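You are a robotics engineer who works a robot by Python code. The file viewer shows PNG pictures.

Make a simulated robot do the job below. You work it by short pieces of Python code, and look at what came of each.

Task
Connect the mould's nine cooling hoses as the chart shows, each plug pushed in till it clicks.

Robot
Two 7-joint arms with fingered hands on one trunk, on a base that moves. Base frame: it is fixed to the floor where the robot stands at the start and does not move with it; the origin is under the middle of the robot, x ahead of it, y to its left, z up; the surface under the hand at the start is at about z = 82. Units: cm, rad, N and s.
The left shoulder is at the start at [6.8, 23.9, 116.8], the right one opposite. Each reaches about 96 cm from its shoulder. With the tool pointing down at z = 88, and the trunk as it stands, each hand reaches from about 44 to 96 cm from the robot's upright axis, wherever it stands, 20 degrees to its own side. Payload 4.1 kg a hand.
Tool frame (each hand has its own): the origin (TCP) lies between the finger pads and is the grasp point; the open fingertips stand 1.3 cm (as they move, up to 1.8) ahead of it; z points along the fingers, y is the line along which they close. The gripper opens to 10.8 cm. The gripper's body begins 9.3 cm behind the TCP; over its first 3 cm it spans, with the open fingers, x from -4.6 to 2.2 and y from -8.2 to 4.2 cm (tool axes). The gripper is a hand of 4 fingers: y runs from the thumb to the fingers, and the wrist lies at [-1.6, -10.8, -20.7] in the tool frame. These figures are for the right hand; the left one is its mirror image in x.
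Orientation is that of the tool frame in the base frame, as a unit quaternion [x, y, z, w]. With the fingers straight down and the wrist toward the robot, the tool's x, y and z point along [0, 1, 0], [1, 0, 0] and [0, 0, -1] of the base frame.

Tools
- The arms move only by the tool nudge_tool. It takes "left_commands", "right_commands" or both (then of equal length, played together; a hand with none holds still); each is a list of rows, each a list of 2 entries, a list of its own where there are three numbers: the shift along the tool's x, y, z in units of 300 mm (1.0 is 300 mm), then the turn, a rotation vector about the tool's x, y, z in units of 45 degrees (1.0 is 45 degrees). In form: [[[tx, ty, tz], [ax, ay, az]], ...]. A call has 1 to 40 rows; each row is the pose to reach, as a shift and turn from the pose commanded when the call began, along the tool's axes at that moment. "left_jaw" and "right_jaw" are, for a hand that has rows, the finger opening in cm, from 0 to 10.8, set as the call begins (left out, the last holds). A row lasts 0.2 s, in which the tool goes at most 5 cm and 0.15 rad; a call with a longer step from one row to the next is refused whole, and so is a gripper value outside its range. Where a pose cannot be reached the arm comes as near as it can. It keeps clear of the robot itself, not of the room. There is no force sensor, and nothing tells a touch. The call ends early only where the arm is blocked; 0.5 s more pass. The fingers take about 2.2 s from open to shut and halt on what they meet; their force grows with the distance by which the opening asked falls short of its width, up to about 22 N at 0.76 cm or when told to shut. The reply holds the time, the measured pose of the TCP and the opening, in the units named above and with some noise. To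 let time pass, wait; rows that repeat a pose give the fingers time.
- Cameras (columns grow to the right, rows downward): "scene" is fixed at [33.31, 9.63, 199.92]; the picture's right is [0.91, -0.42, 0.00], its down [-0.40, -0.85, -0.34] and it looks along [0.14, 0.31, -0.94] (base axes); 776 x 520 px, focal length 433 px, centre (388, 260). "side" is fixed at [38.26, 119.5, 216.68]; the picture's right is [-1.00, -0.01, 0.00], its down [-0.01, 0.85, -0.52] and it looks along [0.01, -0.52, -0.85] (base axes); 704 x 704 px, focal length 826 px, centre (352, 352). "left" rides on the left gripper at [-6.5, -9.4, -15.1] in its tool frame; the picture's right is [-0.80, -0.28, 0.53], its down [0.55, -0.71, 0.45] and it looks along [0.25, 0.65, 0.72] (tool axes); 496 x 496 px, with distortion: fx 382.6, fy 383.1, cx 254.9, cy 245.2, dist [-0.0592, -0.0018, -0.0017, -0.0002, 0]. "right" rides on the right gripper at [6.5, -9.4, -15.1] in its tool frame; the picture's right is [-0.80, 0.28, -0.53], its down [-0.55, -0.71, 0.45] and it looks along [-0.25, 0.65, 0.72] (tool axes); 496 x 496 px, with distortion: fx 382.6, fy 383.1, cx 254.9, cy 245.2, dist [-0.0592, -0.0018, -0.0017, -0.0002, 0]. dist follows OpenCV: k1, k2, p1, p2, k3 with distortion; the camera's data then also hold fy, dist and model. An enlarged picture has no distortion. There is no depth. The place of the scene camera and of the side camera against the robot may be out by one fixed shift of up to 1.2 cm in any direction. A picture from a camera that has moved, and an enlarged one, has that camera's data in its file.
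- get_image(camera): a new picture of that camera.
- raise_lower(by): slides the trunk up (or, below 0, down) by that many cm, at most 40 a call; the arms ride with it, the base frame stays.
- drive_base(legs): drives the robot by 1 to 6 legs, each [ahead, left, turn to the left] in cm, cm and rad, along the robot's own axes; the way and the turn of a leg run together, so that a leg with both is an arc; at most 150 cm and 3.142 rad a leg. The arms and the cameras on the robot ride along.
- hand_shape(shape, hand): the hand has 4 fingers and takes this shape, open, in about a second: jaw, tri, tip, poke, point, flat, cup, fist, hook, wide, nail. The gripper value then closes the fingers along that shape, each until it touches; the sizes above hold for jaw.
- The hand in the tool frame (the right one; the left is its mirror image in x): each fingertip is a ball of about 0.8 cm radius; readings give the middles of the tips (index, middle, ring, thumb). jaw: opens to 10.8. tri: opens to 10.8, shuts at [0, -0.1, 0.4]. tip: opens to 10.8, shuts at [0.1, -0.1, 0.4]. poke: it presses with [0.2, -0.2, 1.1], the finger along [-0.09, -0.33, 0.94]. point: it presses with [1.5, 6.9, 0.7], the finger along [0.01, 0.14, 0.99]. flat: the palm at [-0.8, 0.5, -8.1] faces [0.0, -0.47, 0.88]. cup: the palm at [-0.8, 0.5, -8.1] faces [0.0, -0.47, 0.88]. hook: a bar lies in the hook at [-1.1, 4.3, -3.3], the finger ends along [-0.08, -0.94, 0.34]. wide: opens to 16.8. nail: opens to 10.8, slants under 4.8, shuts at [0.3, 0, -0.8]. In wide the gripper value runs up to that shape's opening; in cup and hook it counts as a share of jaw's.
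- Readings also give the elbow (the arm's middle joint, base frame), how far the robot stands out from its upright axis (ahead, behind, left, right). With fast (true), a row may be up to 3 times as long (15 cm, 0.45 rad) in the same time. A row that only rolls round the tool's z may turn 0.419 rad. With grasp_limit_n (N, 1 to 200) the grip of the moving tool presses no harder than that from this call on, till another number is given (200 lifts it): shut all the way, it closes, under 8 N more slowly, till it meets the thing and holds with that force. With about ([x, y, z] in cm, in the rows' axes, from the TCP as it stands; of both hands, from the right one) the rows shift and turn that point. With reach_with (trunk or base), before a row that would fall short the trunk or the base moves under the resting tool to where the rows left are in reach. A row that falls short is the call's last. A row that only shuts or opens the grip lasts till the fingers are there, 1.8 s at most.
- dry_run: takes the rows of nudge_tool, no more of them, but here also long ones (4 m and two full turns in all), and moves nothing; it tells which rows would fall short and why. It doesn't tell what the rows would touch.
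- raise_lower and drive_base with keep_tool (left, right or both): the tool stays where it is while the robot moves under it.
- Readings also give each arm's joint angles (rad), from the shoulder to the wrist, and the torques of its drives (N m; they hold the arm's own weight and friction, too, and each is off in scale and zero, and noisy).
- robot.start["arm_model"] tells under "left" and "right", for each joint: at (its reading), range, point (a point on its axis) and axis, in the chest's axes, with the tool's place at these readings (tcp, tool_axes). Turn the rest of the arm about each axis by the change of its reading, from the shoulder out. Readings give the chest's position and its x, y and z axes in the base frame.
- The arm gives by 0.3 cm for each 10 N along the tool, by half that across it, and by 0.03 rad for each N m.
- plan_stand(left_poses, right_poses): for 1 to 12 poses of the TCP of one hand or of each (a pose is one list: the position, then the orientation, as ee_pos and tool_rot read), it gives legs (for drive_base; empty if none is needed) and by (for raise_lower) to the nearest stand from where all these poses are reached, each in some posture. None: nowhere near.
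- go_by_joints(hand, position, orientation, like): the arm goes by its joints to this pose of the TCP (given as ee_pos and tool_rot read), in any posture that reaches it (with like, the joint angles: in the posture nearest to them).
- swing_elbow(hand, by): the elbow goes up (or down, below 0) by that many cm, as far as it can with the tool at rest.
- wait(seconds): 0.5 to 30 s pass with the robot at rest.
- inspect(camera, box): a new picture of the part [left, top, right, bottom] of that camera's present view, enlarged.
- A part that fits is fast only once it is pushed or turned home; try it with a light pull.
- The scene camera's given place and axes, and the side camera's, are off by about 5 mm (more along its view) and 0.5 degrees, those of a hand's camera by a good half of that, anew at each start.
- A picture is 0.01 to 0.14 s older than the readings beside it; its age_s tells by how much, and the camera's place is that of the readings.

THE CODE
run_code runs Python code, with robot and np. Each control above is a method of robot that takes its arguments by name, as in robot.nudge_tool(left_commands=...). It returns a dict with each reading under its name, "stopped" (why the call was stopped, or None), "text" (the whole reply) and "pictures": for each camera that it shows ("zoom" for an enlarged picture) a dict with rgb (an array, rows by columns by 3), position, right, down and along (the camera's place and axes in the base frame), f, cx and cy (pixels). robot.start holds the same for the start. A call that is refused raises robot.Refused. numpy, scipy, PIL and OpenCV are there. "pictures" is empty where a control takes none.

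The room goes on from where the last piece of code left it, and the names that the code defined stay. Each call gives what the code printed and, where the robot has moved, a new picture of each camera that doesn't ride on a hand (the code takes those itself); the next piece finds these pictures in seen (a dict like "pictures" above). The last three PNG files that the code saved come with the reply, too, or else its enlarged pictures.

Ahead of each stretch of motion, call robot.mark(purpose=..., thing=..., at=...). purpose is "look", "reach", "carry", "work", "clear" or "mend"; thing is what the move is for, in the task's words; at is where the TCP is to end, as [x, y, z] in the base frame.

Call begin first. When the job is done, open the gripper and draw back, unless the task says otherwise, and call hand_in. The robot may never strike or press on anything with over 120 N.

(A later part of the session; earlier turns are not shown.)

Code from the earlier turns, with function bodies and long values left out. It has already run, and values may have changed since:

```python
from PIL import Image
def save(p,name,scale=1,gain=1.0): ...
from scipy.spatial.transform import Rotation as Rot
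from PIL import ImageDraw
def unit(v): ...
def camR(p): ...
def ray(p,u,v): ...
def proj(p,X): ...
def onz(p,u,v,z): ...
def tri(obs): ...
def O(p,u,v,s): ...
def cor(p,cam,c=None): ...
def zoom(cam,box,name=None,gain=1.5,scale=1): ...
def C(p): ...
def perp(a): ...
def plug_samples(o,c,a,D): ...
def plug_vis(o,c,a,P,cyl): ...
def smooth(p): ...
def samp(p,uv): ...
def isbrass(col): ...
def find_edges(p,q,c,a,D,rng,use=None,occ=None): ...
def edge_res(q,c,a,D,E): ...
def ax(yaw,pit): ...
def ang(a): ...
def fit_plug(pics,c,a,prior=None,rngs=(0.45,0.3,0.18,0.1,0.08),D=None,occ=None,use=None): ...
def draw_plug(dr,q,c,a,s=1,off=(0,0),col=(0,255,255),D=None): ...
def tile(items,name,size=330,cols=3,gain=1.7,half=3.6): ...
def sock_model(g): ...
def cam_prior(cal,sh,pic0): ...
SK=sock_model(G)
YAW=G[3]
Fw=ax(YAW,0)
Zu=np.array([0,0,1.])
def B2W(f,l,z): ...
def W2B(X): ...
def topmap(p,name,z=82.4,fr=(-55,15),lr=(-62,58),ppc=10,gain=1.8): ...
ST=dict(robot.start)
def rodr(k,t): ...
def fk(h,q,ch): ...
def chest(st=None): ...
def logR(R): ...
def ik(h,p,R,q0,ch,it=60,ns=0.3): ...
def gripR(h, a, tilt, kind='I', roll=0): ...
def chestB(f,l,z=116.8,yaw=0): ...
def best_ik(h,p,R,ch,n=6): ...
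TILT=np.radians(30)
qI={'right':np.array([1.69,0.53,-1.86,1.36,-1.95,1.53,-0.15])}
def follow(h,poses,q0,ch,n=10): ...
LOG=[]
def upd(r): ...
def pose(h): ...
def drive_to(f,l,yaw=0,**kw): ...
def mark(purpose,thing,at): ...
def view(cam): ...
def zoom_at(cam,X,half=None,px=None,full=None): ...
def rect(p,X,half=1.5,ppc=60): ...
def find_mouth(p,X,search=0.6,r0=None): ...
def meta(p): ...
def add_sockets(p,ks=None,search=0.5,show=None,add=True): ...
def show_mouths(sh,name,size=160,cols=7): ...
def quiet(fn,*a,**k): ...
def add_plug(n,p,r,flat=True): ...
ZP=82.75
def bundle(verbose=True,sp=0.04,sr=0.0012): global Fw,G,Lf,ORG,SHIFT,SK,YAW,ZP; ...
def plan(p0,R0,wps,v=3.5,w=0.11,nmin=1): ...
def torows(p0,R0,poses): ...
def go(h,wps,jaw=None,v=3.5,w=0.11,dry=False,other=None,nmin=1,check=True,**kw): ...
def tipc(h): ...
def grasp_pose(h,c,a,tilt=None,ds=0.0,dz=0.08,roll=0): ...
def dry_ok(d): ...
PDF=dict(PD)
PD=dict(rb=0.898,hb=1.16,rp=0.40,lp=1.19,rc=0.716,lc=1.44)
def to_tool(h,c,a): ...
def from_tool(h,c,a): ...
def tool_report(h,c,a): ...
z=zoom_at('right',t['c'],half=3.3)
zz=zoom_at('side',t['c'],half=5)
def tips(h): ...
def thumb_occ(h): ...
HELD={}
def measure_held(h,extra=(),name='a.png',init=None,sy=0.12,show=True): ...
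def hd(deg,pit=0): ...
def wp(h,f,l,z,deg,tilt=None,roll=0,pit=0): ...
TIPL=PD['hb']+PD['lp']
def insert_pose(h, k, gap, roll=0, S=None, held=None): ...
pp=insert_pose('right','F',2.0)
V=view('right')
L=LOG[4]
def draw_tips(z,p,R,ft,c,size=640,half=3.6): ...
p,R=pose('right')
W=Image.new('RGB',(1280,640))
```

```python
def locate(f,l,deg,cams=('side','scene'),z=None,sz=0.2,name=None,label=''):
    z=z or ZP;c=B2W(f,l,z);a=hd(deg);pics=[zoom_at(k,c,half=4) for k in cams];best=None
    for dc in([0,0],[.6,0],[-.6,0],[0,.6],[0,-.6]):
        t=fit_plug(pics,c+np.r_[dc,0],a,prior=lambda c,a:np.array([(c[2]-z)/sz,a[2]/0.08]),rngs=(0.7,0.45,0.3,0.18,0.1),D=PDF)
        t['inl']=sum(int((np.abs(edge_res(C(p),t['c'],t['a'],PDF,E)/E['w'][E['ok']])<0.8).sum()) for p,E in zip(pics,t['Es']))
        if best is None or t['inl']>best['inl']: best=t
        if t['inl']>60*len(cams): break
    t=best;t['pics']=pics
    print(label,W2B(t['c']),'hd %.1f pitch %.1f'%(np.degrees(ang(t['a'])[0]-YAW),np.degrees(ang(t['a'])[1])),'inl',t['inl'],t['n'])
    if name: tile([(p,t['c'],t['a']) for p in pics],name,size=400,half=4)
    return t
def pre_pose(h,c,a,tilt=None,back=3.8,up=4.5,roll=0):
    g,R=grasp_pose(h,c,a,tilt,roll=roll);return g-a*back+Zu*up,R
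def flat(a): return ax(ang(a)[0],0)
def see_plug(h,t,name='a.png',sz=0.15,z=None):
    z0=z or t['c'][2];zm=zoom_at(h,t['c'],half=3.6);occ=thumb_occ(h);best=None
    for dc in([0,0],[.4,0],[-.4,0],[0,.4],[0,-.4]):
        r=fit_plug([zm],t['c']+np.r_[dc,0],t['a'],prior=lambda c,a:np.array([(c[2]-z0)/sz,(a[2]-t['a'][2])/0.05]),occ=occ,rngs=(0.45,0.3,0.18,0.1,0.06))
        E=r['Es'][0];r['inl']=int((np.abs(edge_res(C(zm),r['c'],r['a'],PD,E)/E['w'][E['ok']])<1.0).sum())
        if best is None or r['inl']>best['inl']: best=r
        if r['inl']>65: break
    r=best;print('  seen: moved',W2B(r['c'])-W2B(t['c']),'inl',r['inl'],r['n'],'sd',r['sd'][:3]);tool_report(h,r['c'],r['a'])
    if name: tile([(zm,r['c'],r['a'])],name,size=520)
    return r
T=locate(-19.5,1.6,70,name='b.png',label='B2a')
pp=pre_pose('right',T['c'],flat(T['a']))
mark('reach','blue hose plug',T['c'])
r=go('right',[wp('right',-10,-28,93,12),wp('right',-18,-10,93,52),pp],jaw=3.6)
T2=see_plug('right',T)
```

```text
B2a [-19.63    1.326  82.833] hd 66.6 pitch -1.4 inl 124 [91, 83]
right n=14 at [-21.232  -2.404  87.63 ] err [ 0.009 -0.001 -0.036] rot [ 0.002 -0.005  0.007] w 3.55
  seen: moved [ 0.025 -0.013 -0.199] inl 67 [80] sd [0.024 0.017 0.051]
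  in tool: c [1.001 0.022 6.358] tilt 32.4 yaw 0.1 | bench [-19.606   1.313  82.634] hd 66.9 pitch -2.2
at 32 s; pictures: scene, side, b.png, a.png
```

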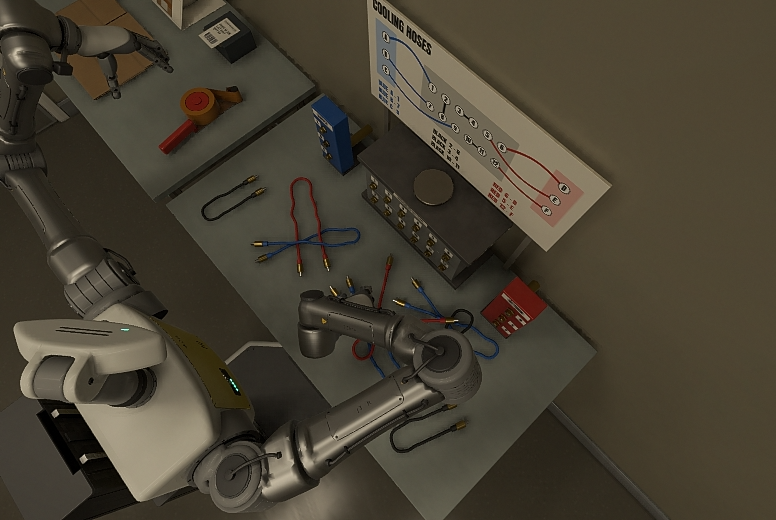

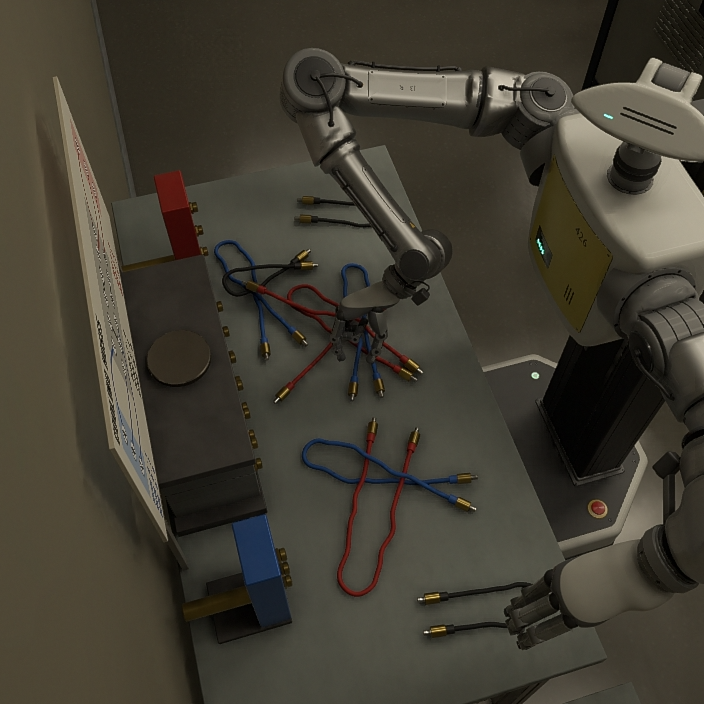

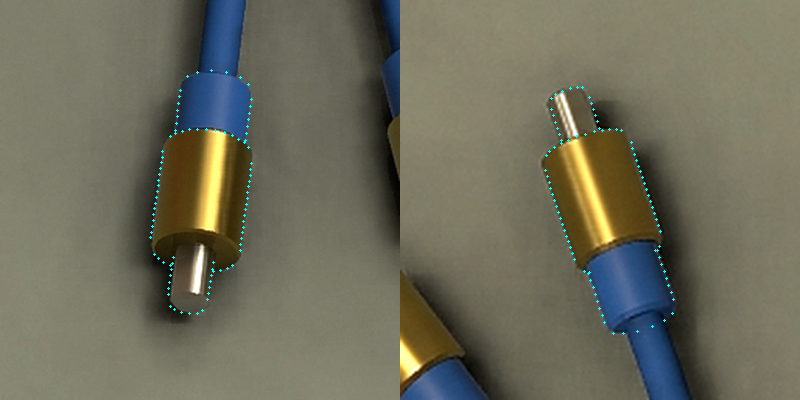

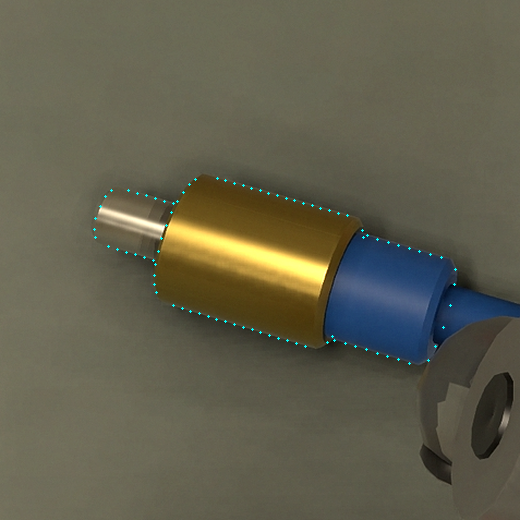

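```python
TIPC=np.array([0.05,-0.15,0.32])
def grab(h,t,tilt=None,dz=-0.1,ds=0.0,roll=0,limit=None,a=None):
    a=flat(t['a']) if a is None else a
    g,R=grasp_pose(h,t['c'],a,tilt,ds=ds,dz=dz,roll=roll)
    go(h,[(g-a*0.7+Zu*1.8,R),(g,R)],v=2.0,check=False)
    kw={} if limit is None else dict(grasp_limit_n=limit)
    r=upd(robot.nudge_tool(**{h+'_commands':[[[0,0,0],[0,0,0]]],h+'_jaw':0},**kw))
    print('  shut: w',ST[h+'_gripper_width'],ST[h+'_fingertips'][0],ST[h+'_fingertips'][3],'t',ST['time_s'])
    HELD.pop(h,None)
def offs(h):
    i,th=tips(h);c,a=HELD[h];d=c-(i+th)/2;dn=np.cross(a,[0,1,0])*(1 if h=='right' else -1)
    print('  offset from the tips: along %.2f y %.2f outward %.2f'%(d@a,d[1],d@dn))
mark('reach','blue hose plug',T2['c'])
grab('right',T2)
t=measure_held('right',name='a.png');offs('right')
p,R=pose('right');a=flat(T2['a'])
mark('carry','blue hose',p+a*3+Zu*2.5)
go('right',[(p+Zu*1.2+a*0.6,R),(p+a*3+Zu*2.5,R)],v=1.5,check=False)
t=measure_held('right',name='b.png');offs('right');print(ST['time_s'],ST['right_fingertips'])
upd(robot.wait(seconds=2.5))
t=measure_held('right',name='c.png');offs('right');print(ST['time_s'],ST['right_fingertips'])
```

```text
right n=6 at [-19.599   0.779  83.39 ] err [-0.051 -0.288  0.604] rot [ 0.001  0.009 -0.002] w 3.67
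  shut: w 2.6 [-0.01, 1.78, 0.43] [-0.13, -2.24, 0.28] t 34.6
  held fit: inliers 43 of [53] med 0.37 sd [0.028 0.008 0.05  0.007 0.012] tips mid [-0.07  -0.23   0.355] w 2.6
  in tool: c [ 0.174 -0.397  0.828] tilt 33.5 yaw -1.8 | bench [-19.924   1.47   82.806] hd 68.7 pitch -3.3
  offset from the tips: along 0.47 y -0.17 outward 0.26
right n=5 at [-18.421   3.839  85.39 ] err [ 0.174  0.29  -0.54 ] rot [-0.004 -0.014 -0.002] w 0.8
  held fit: inliers 38 of [50] med 0.33 sd [0.037 0.009 0.064 0.006 0.011] tips mid [ 0.035 -0.735  0.45 ] w 0.8
  in tool: c [ 0.024 -0.484  0.965] tilt 28.1 yaw -3.9 | bench [-18.666   4.492  84.565] hd 70.7 pitch 1.9
  offset from the tips: along 0.22 y 0.25 outward 0.46
36.6 [[0.24, 0.71, 0.51], [-0.9, -0.22, -6.31], [-2.76, -0.63, -7.08], [-0.17, -2.18, 0.39]]
  held fit: inliers 38 of [50] med 0.31 sd [0.043 0.009 0.074 0.01  0.016] tips mid [ 0.015 -0.61   0.345] w 0.93
  in tool: c [ 0.008 -0.412  1.094] tilt 15.4 yaw -10.9 | bench [-18.564   4.494  84.406] hd 78.0 pitch 14.3
  offset from the tips: along 0.15 y 0.20 outward 0.71
40.4 [[0.2, 0.78, 0.47], [-0.9, -0.22, -6.31], [-2.85, -0.4, -7.09], [-0.17, -2.0, 0.22]]
at 40 s; pictures: scene, side, a.png, b.png, c.png
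```

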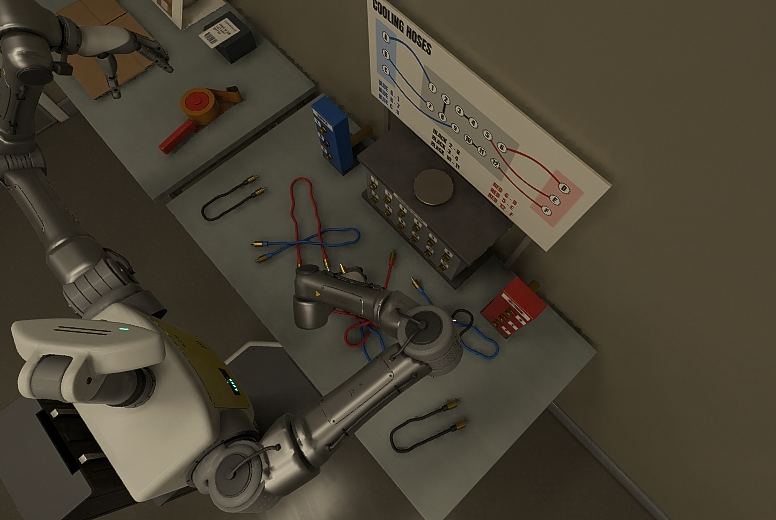

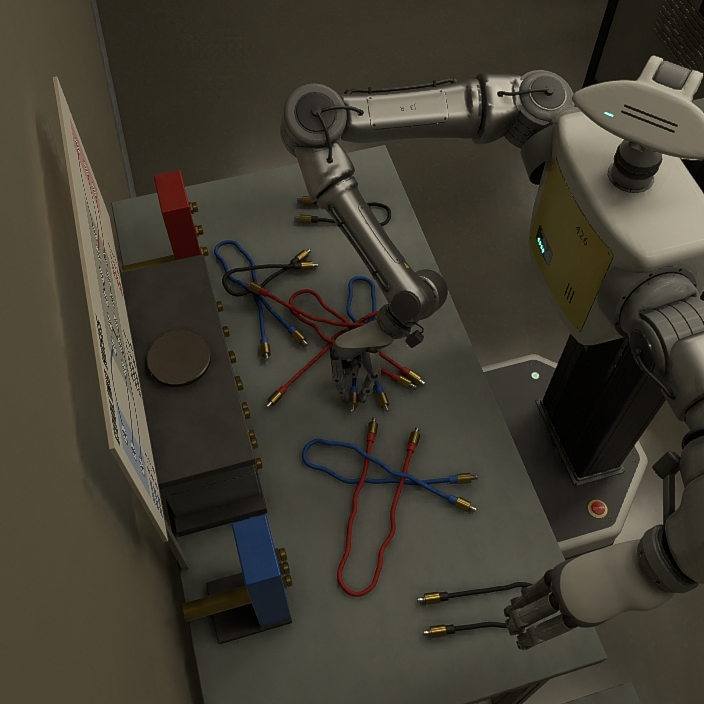

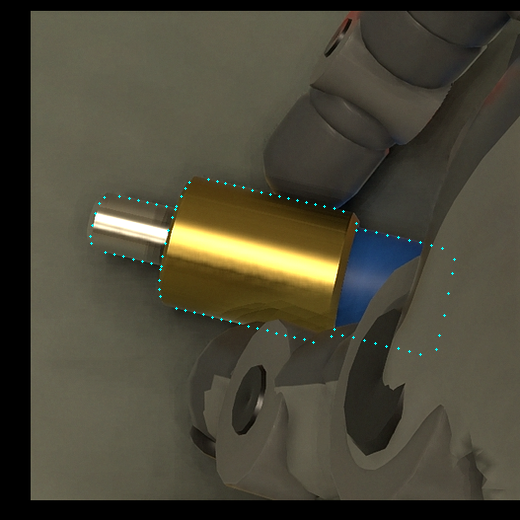

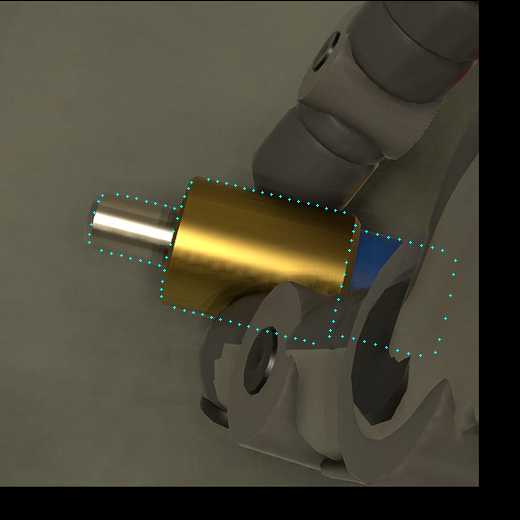

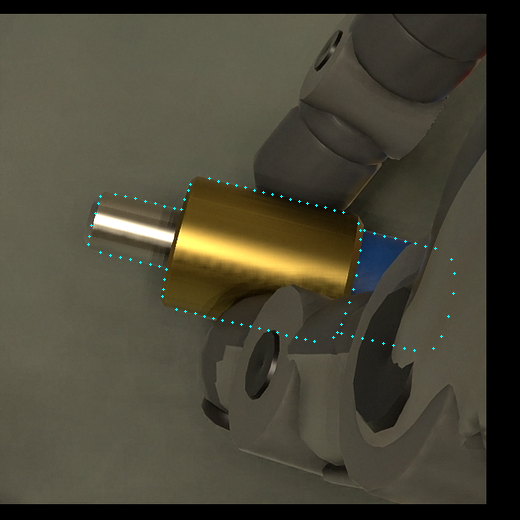

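```python
p,R=pose('right')
mark('mend','blue hose plug',p-Zu*1.4)
go('right',[(p-Zu*1.4,R)],v=1.5,check=False)
upd(robot.nudge_tool(right_commands=[[[0,0,0],[0,0,0]]],right_jaw=3.2))
TILT=np.radians(4)
p,R=pose('right');pp=(p+Zu*5.5-hd(70)*2.5,gripR('right',hd(70),TILT))
mark('mend','blue hose plug',pp[0])
go('right',[(p+Zu*2.5,R),pp],v=2.5)
r=upd(robot.hand_shape(shape='tri',hand='right'));print(ST['right_fingertips'])
r=upd(robot.nudge_tool(right_commands=[[[0,0,0],[0,0,0]]],right_jaw=3.4));print(ST['right_fingertips'],ST['right_gripper_width'],ST['right_joint angles'])
save(view('right'),'a.png',2,1.6)
zoom('side',[255,270,445,460],'b.png',scale=1.4)
for f_,zc,roll in((-69,116.8,0),(-69,116.8,25),(-64,116.8,0),(-64,116.8,25),(-60,116.8,25)):
    ch=chestB(f_,0,zc);o=[]
    for s in('F','D','12','6','10','9','7','1'):
        q,e,mg,ps,w=follow('right',[(SK[s]-Fw*2.3,gripR('right',Fw,TILT,roll=np.radians(roll)))],qI['right'],ch);o.append(f'{s}:{mg:.2f}' if e<.01 else s+':-')
    print(f_,zc,roll,' '.join(o),'wrist',W2B(ps[5]))
```

```text
right n=2 at [-18.477   3.688  83.87 ] err [-0.072 -0.135 -0.08 ] rot [0. 0. 0.] w 0.93
right n=8 at [-19.298   1.356  89.34 ] err [ 0.033  0.017 -0.04 ] rot [ 0.001  0.005 -0.003] w 3.04
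[[0.85, 5.88, 0.49], [-1.07, 5.64, 0.37], [-2.66, -0.89, -6.0], [-0.76, -6.05, 0.17]]
[[0.99, 2.49, 0.42], [-1.01, 2.59, 0.29], [-2.66, -0.89, -6.0], [-0.23, -2.39, 0.35]] 3.32 [1.834, 0.483, -1.751, 2.0, -2.025, 1.415, -0.773]
-69 116.8 0 F:0.53 D:0.41 12:0.43 6:0.37 10:0.36 9:0.31 7:- 1:- wrist [-10.375  27.37  112.275]
-69 116.8 25 F:0.73 D:0.55 12:0.66 6:0.58 10:0.62 9:0.60 7:0.49 1:0.46 wrist [ -5.37   14.896 120.123]
-64 116.8 0 F:0.52 D:0.40 12:0.44 6:0.39 10:0.39 9:0.34 7:0.20 1:0.15 wrist [ -5.366  24.594 117.477]
-64 116.8 25 F:0.74 D:0.56 12:0.67 6:0.59 10:0.65 9:0.63 7:0.57 1:0.51 wrist [ -5.366  14.899 120.123]
-60 116.8 25 F:0.75 D:0.56 12:0.68 6:0.61 10:0.66 9:0.65 7:0.60 1:0.54 wrist [ -5.364  14.9   120.123]
at 48 s; pictures: scene, side, a.png, b.png
```

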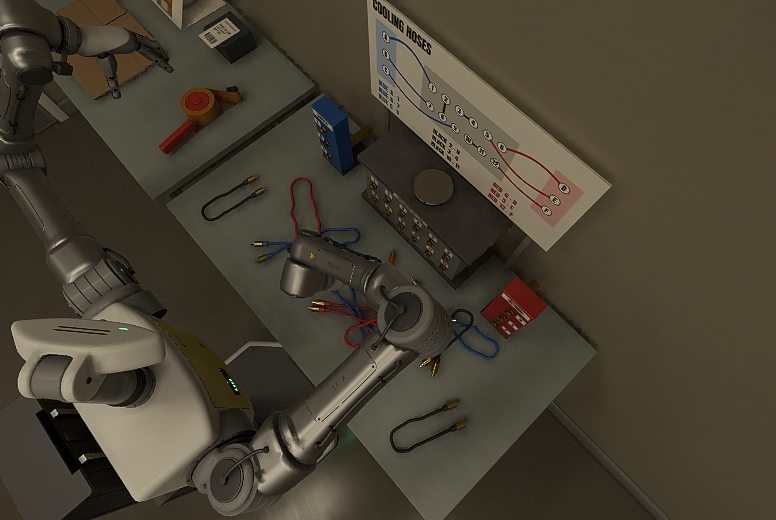

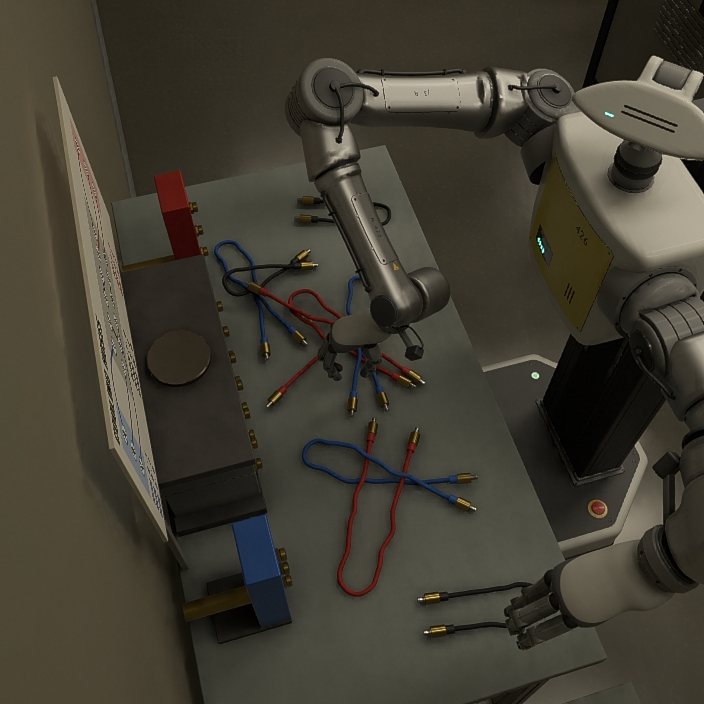

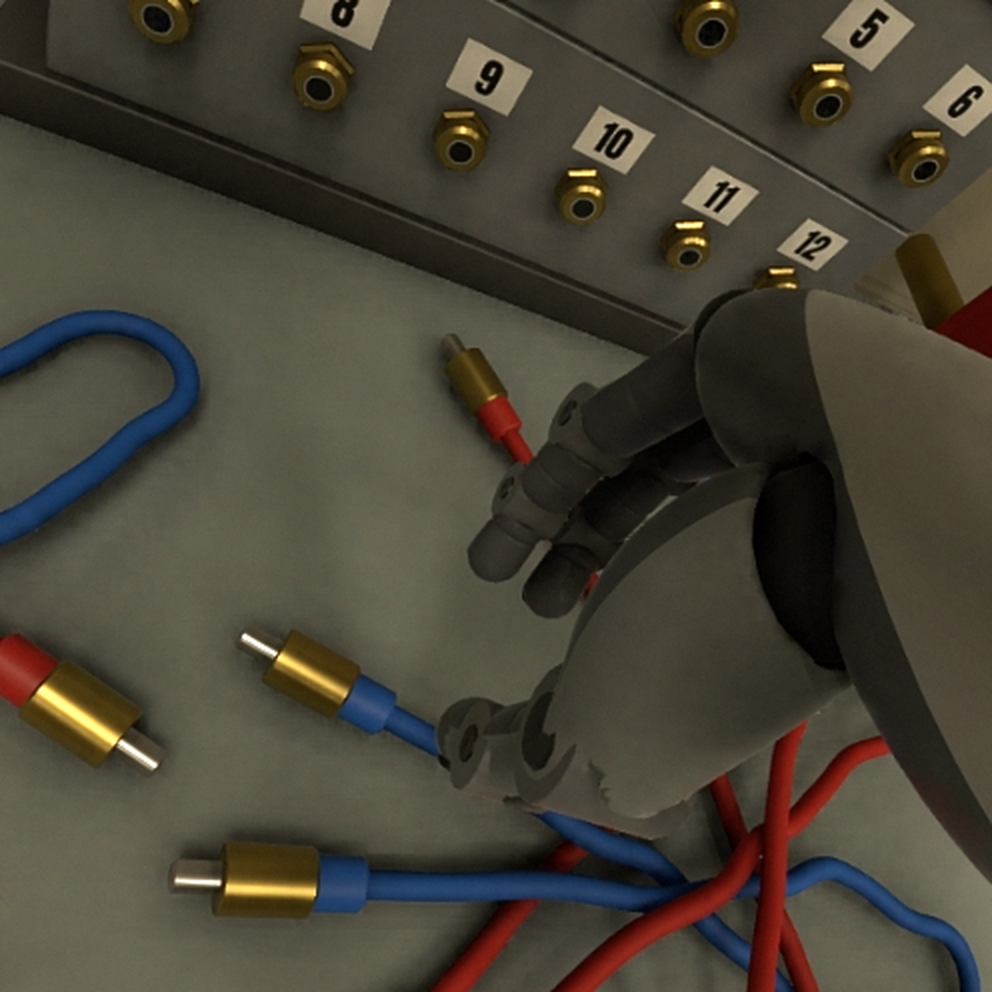

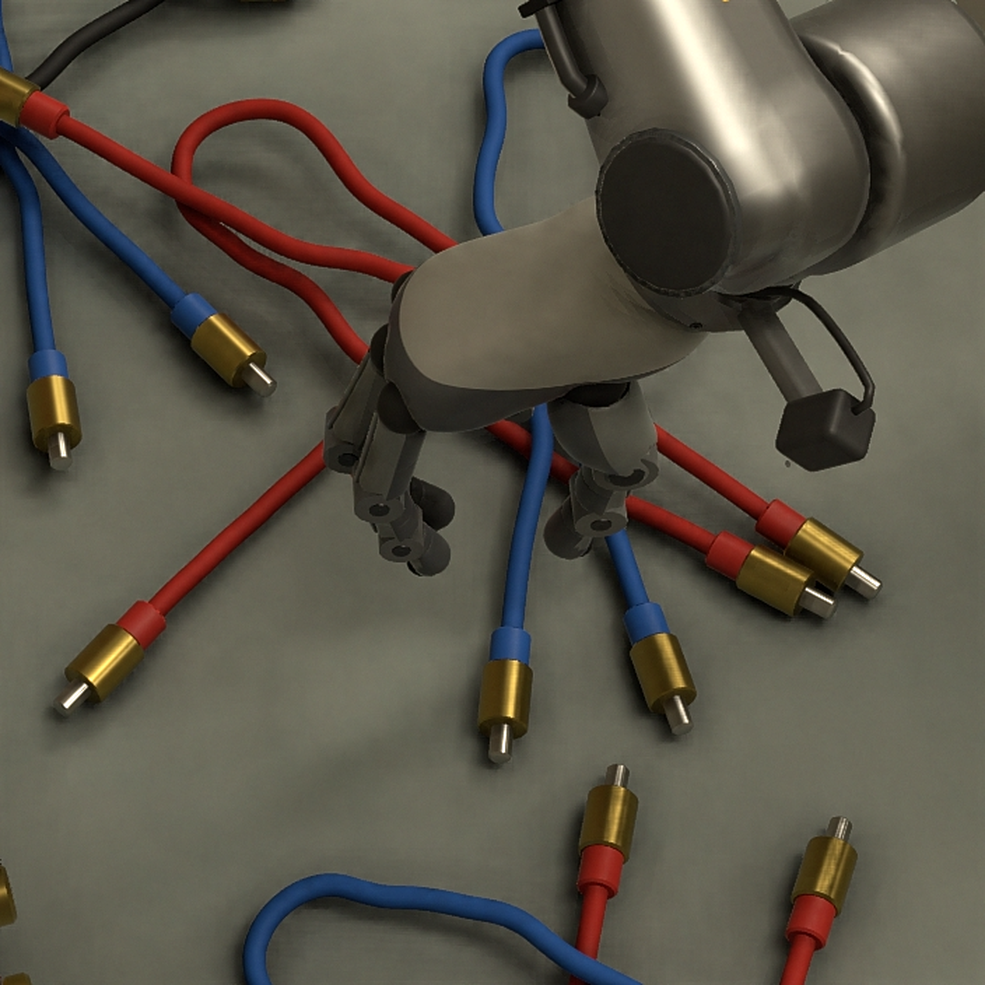

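```python
TIPC=np.array([0.0,-0.05,0.35]);DS=-0.85
T=locate(-18.6,4.6,68,label='B2a',cams=('side',))
T2=see_plug('right',T,name=None)
def grab(h,t,tilt=None,dz=0.0,ds=None,roll=0,limit=None,a=None,z=None):
    a=flat(t['a']) if a is None else a;c=t['c'].copy()
    if z is not None: c[2]=z
    g,R=grasp_pose(h,c,a,tilt,ds=DS if ds is None else ds,dz=dz,roll=roll)
    go(h,[(g-a*0.4+Zu*1.8,R),(g,R)],v=2.0,check=False)
    kw={} if limit is None else dict(grasp_limit_n=limit)
    r=upd(robot.nudge_tool(**{h+'_commands':[[[0,0,0],[0,0,0]]],h+'_jaw':0},**kw))
    print('  shut: w',ST[h+'_gripper_width'],ST[h+'_fingertips'],'t',ST['time_s'])
    sx=1 if h=='right' else -1
    HELD[h]=(np.array([0.85*sx,0,0.4]),np.array([np.cos(TILT)*sx,0,np.sin(TILT)]))
def tips(h):
    f=np.array(ST[h+'_fingertips']);return (f[0]+f[1])/2,f[3]
mark('mend','blue hose plug',T2['c'])
grab('right',T2,z=82.85)
t=measure_held('right',name='a.png',sy=0.25,extra=['side']);offs('right')
```

```text
B2a [-18.58    4.471  82.967] hd 67.8 pitch -0.6 inl 62 [91]
  seen: moved [-0.038  0.023 -0.248] inl 75 [93] sd [0.019 0.008 0.049]
  in tool: c [ 2.662 -0.429  6.852] tilt 2.6 yaw 0.3 | bench [-18.618   4.494  82.719] hd 69.5 pitch 1.5
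right n=6 at [-18.931   3.742  83.35 ] err [-0.053  0.085  0.151] rot [-0.006 -0.002  0.009] w 3.36
  shut: w 2.11 [[0.86, 1.71, 0.36], [-1.0, 1.95, 0.45], [-2.66, -0.89, -6.0], [-0.17, -1.93, 0.3]] t 50.5
  held fit: inliers 44 of [59] med 0.20 sd [0.026 0.014 0.045 0.011 0.017] tips mid [-0.12  -0.05   0.353] w 2.11
  in tool: c [ 0.637 -0.284  0.391] tilt 1.4 yaw -0.2 | bench [-18.72    4.322  82.95 ] hd 70.2 pitch 2.2
  offset from the tips: along 0.76 y -0.23 outward 0.02
at 51 s; pictures: scene, side, a.png
```

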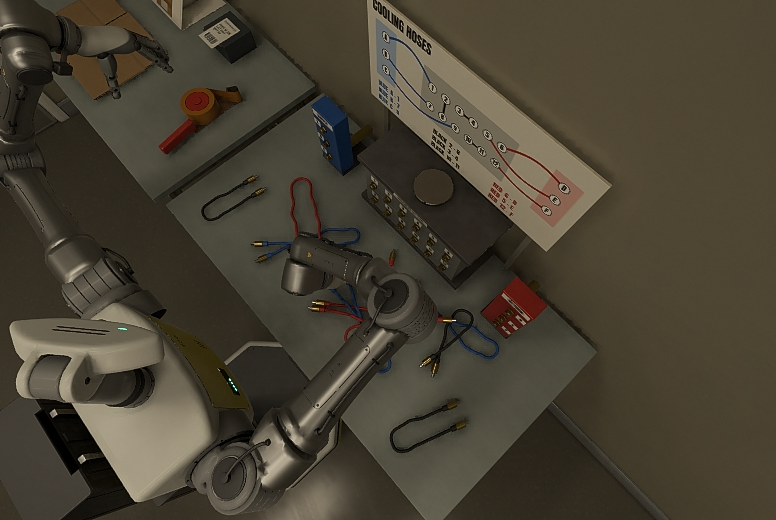

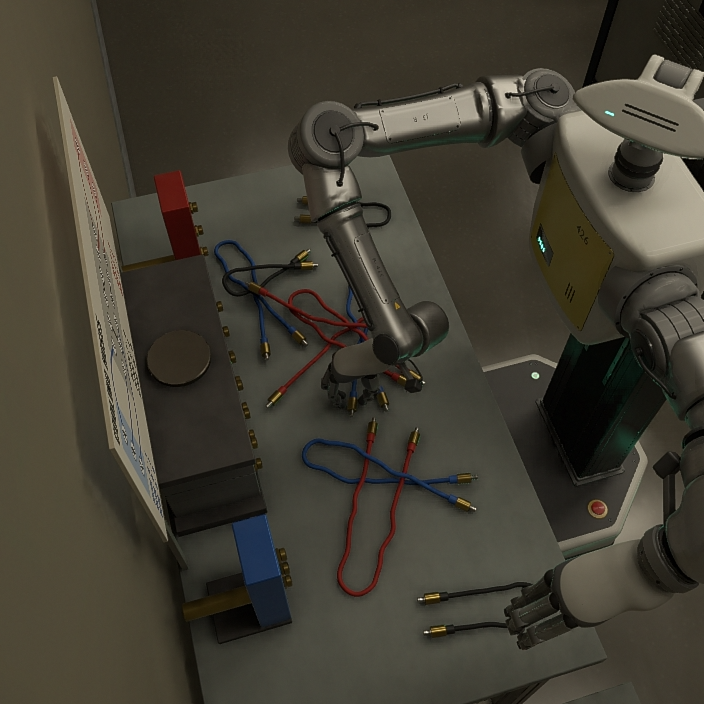

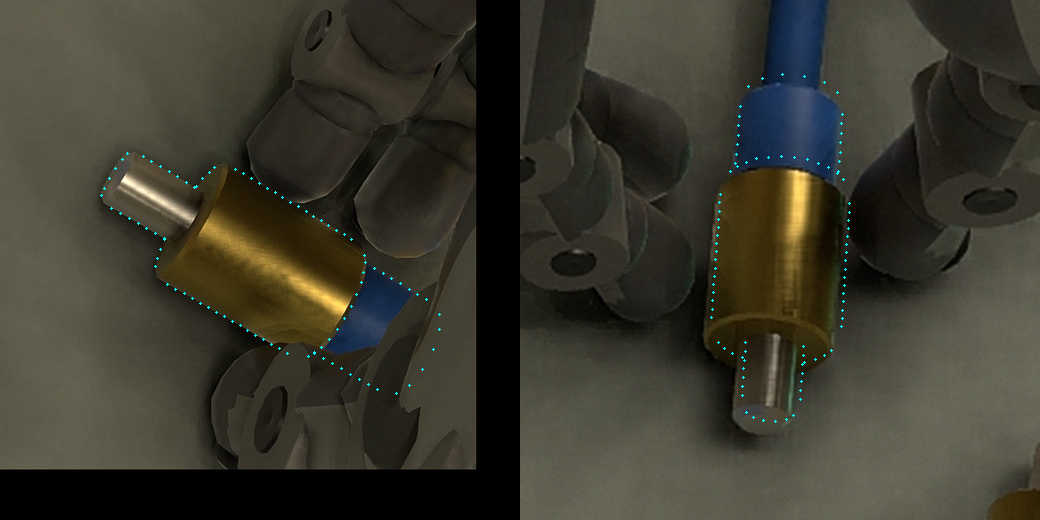

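```python
p,R=pose('right')
go('right',[(p+Zu*0.08,R)],nmin=5,check=False);print(ST['right_fingertips'],ST['time_s'])
t=measure_held('right',name='a.png',sy=0.25,extra=['side']);offs('right')
```

```text
right n=5 at [-18.755   3.668  83.24 ] err [-0.075  0.064 -0.14 ] rot [ 0.003  0.003 -0.003] w 0.98
[[0.91, 1.33, 0.48], [-0.92, 1.13, 0.3], [-2.8, -0.7, -6.91], [0.03, -1.36, 0.33]] 52.1
  held fit: inliers 45 of [53] med 0.22 sd [0.028 0.015 0.047 0.013 0.02 ] tips mid [ 0.012 -0.065  0.36 ] w 0.98
  in tool: c [ 0.784 -0.166  0.4  ] tilt 2.8 yaw -0.5 | bench [-18.631   4.485  82.894] hd 70.3 pitch 1.0
  offset from the tips: along 0.77 y -0.10 outward 0.00
at 52 s; pictures: scene, side, a.png
```

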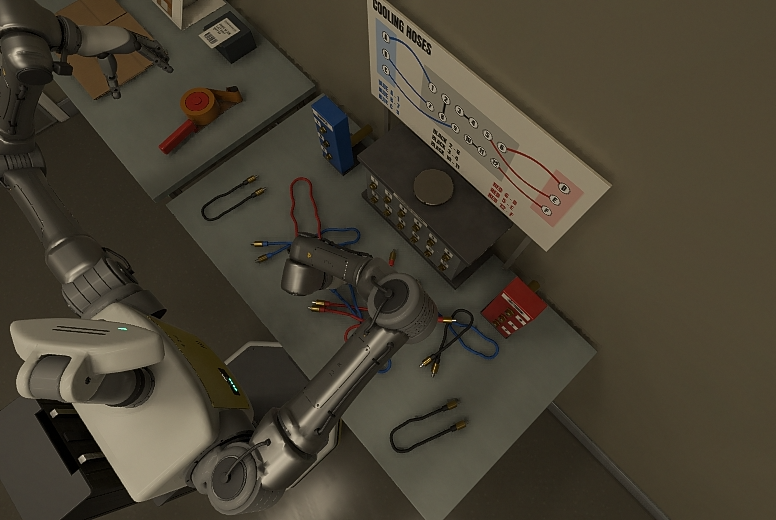

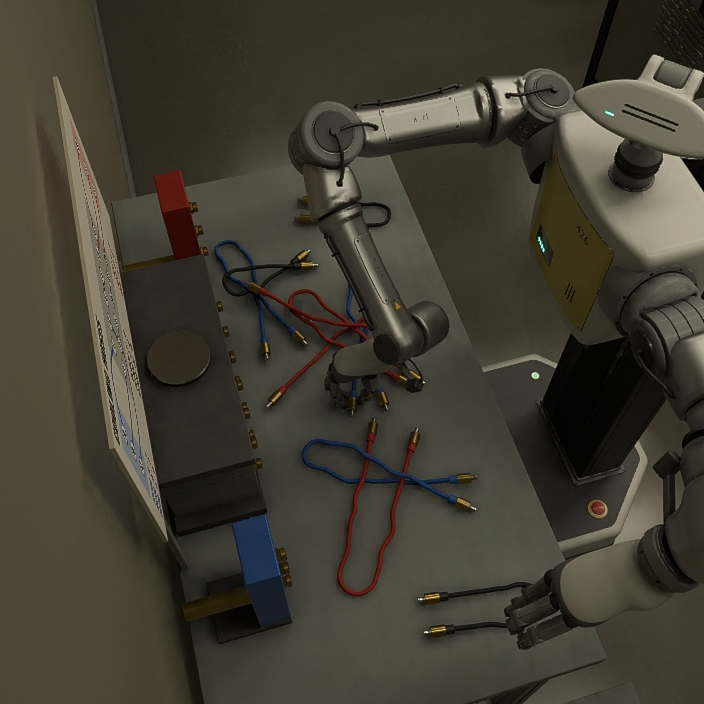

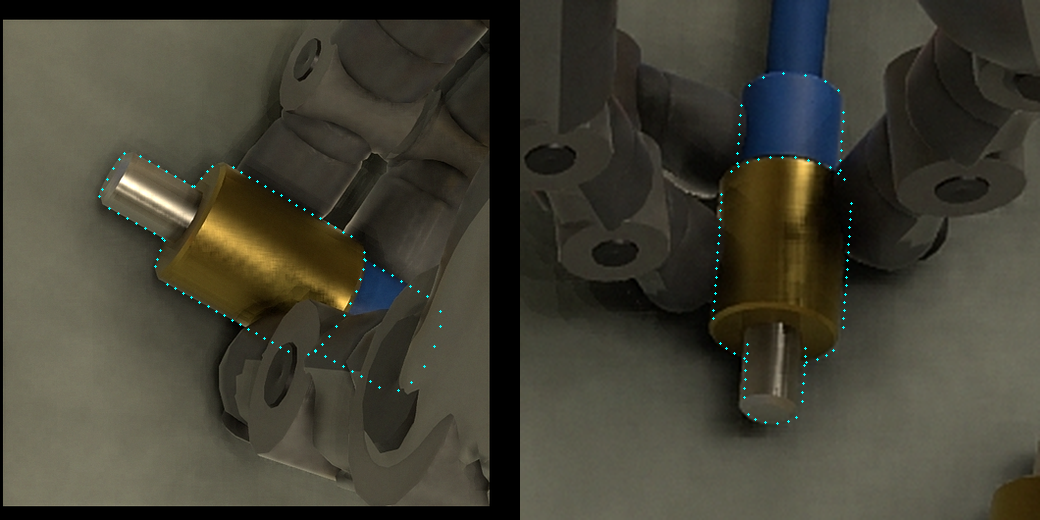

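```python
mark('carry','blue hose to socket C',B2W(-15,18,88))
r=go('right',[wp('right',-18.3,5.5,85.3,70),wp('right',-16.8,11,87,70,roll=5),wp('right',-15,18,88,66,roll=10)],v=2.5)
t=measure_held('right',name='a.png',sy=0.25,extra=['side']);offs('right');print(ST['right_fingertips'],ST['time_s'])
topmap(zoom('side',[150,130,620,700]),'b.png');topmap(view('scene'),'c.png');
```

```text
right n=9 at [-15.106  17.776  87.91 ] err [-0.106 -0.224 -0.09 ] rot [ 0.004 -0.006 -0.002] w 0.97
  held fit: inliers 29 of [52] med 0.54 sd [0.03  0.022 0.077 0.018 0.043] tips mid [ 0.018 -0.08   0.368] w 0.97
  in tool: c [0.644 0.218 0.926] tilt -3.4 yaw -4.6 | bench [-14.755  18.398  87.01 ] hd 69.2 pitch 8.4
  offset from the tips: along 0.57 y 0.30 outward 0.59
[[0.91, 1.28, 0.41], [-0.9, 1.12, 0.4], [-2.71, -0.53, -7.11], [0.03, -1.36, 0.33]] 54.4
at 54 s; pictures: scene, side, a.png, b.png, c.png
```

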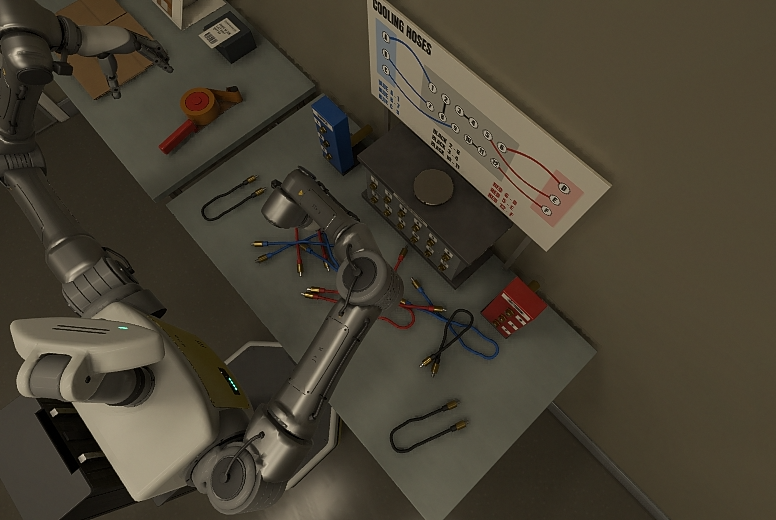

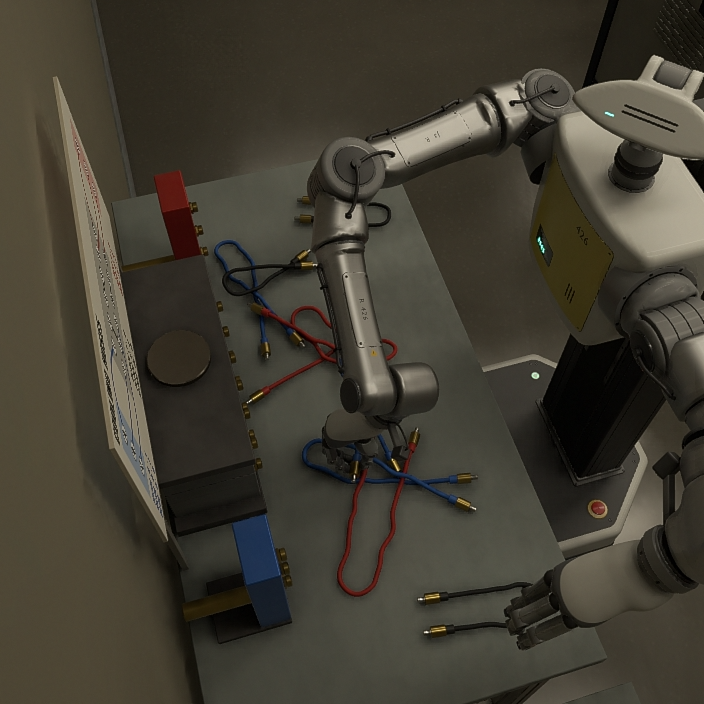

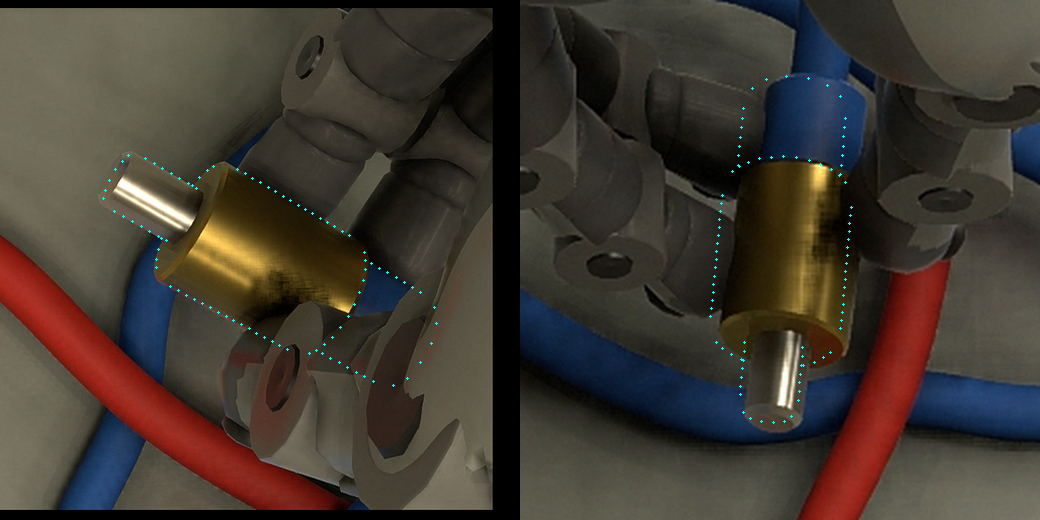

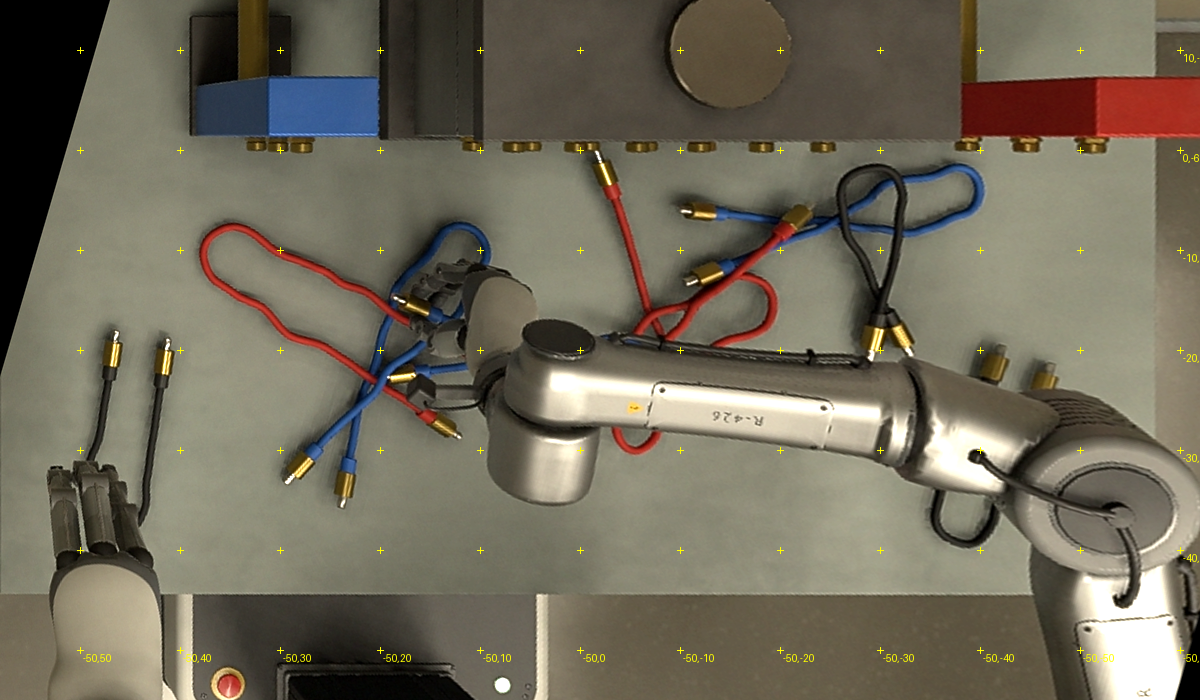

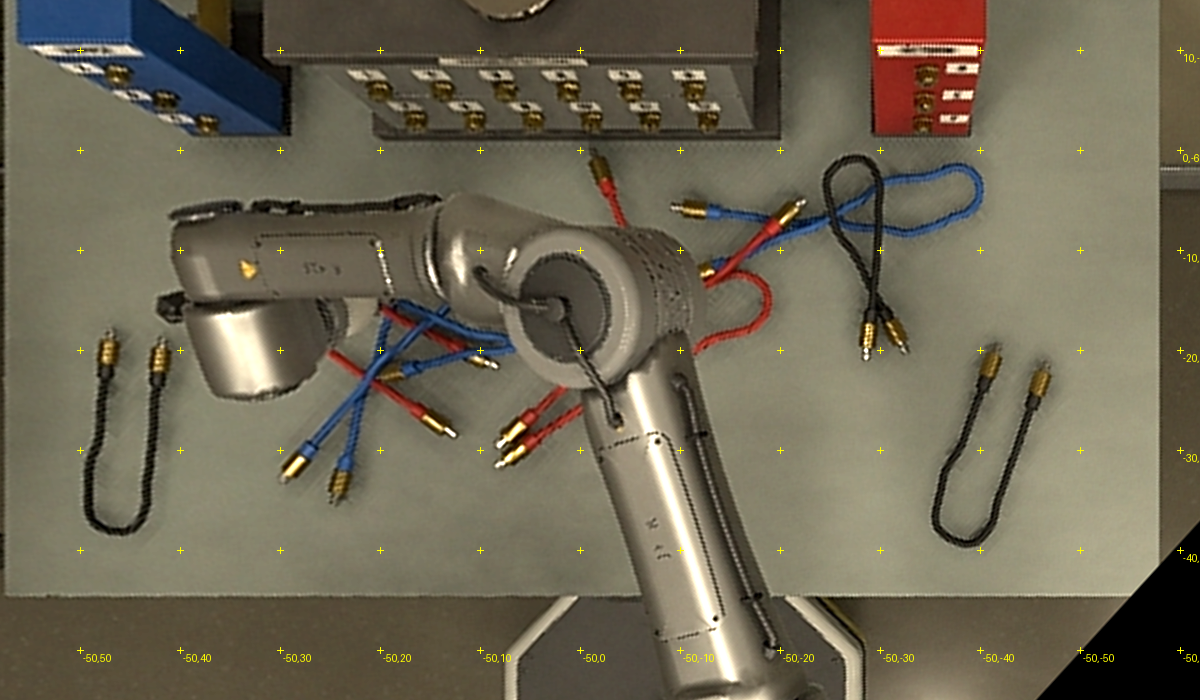

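```python
zoom('side',[320,410,440,530],'a.png',scale=1.3,gain=1.9)
zoom('scene',[265,215,395,302],'b.png',scale=1.5,gain=2)
save(view('right'),'c.png',2,1.6)
```

```text
at 54 s; pictures: a.png, b.png, c.png
```

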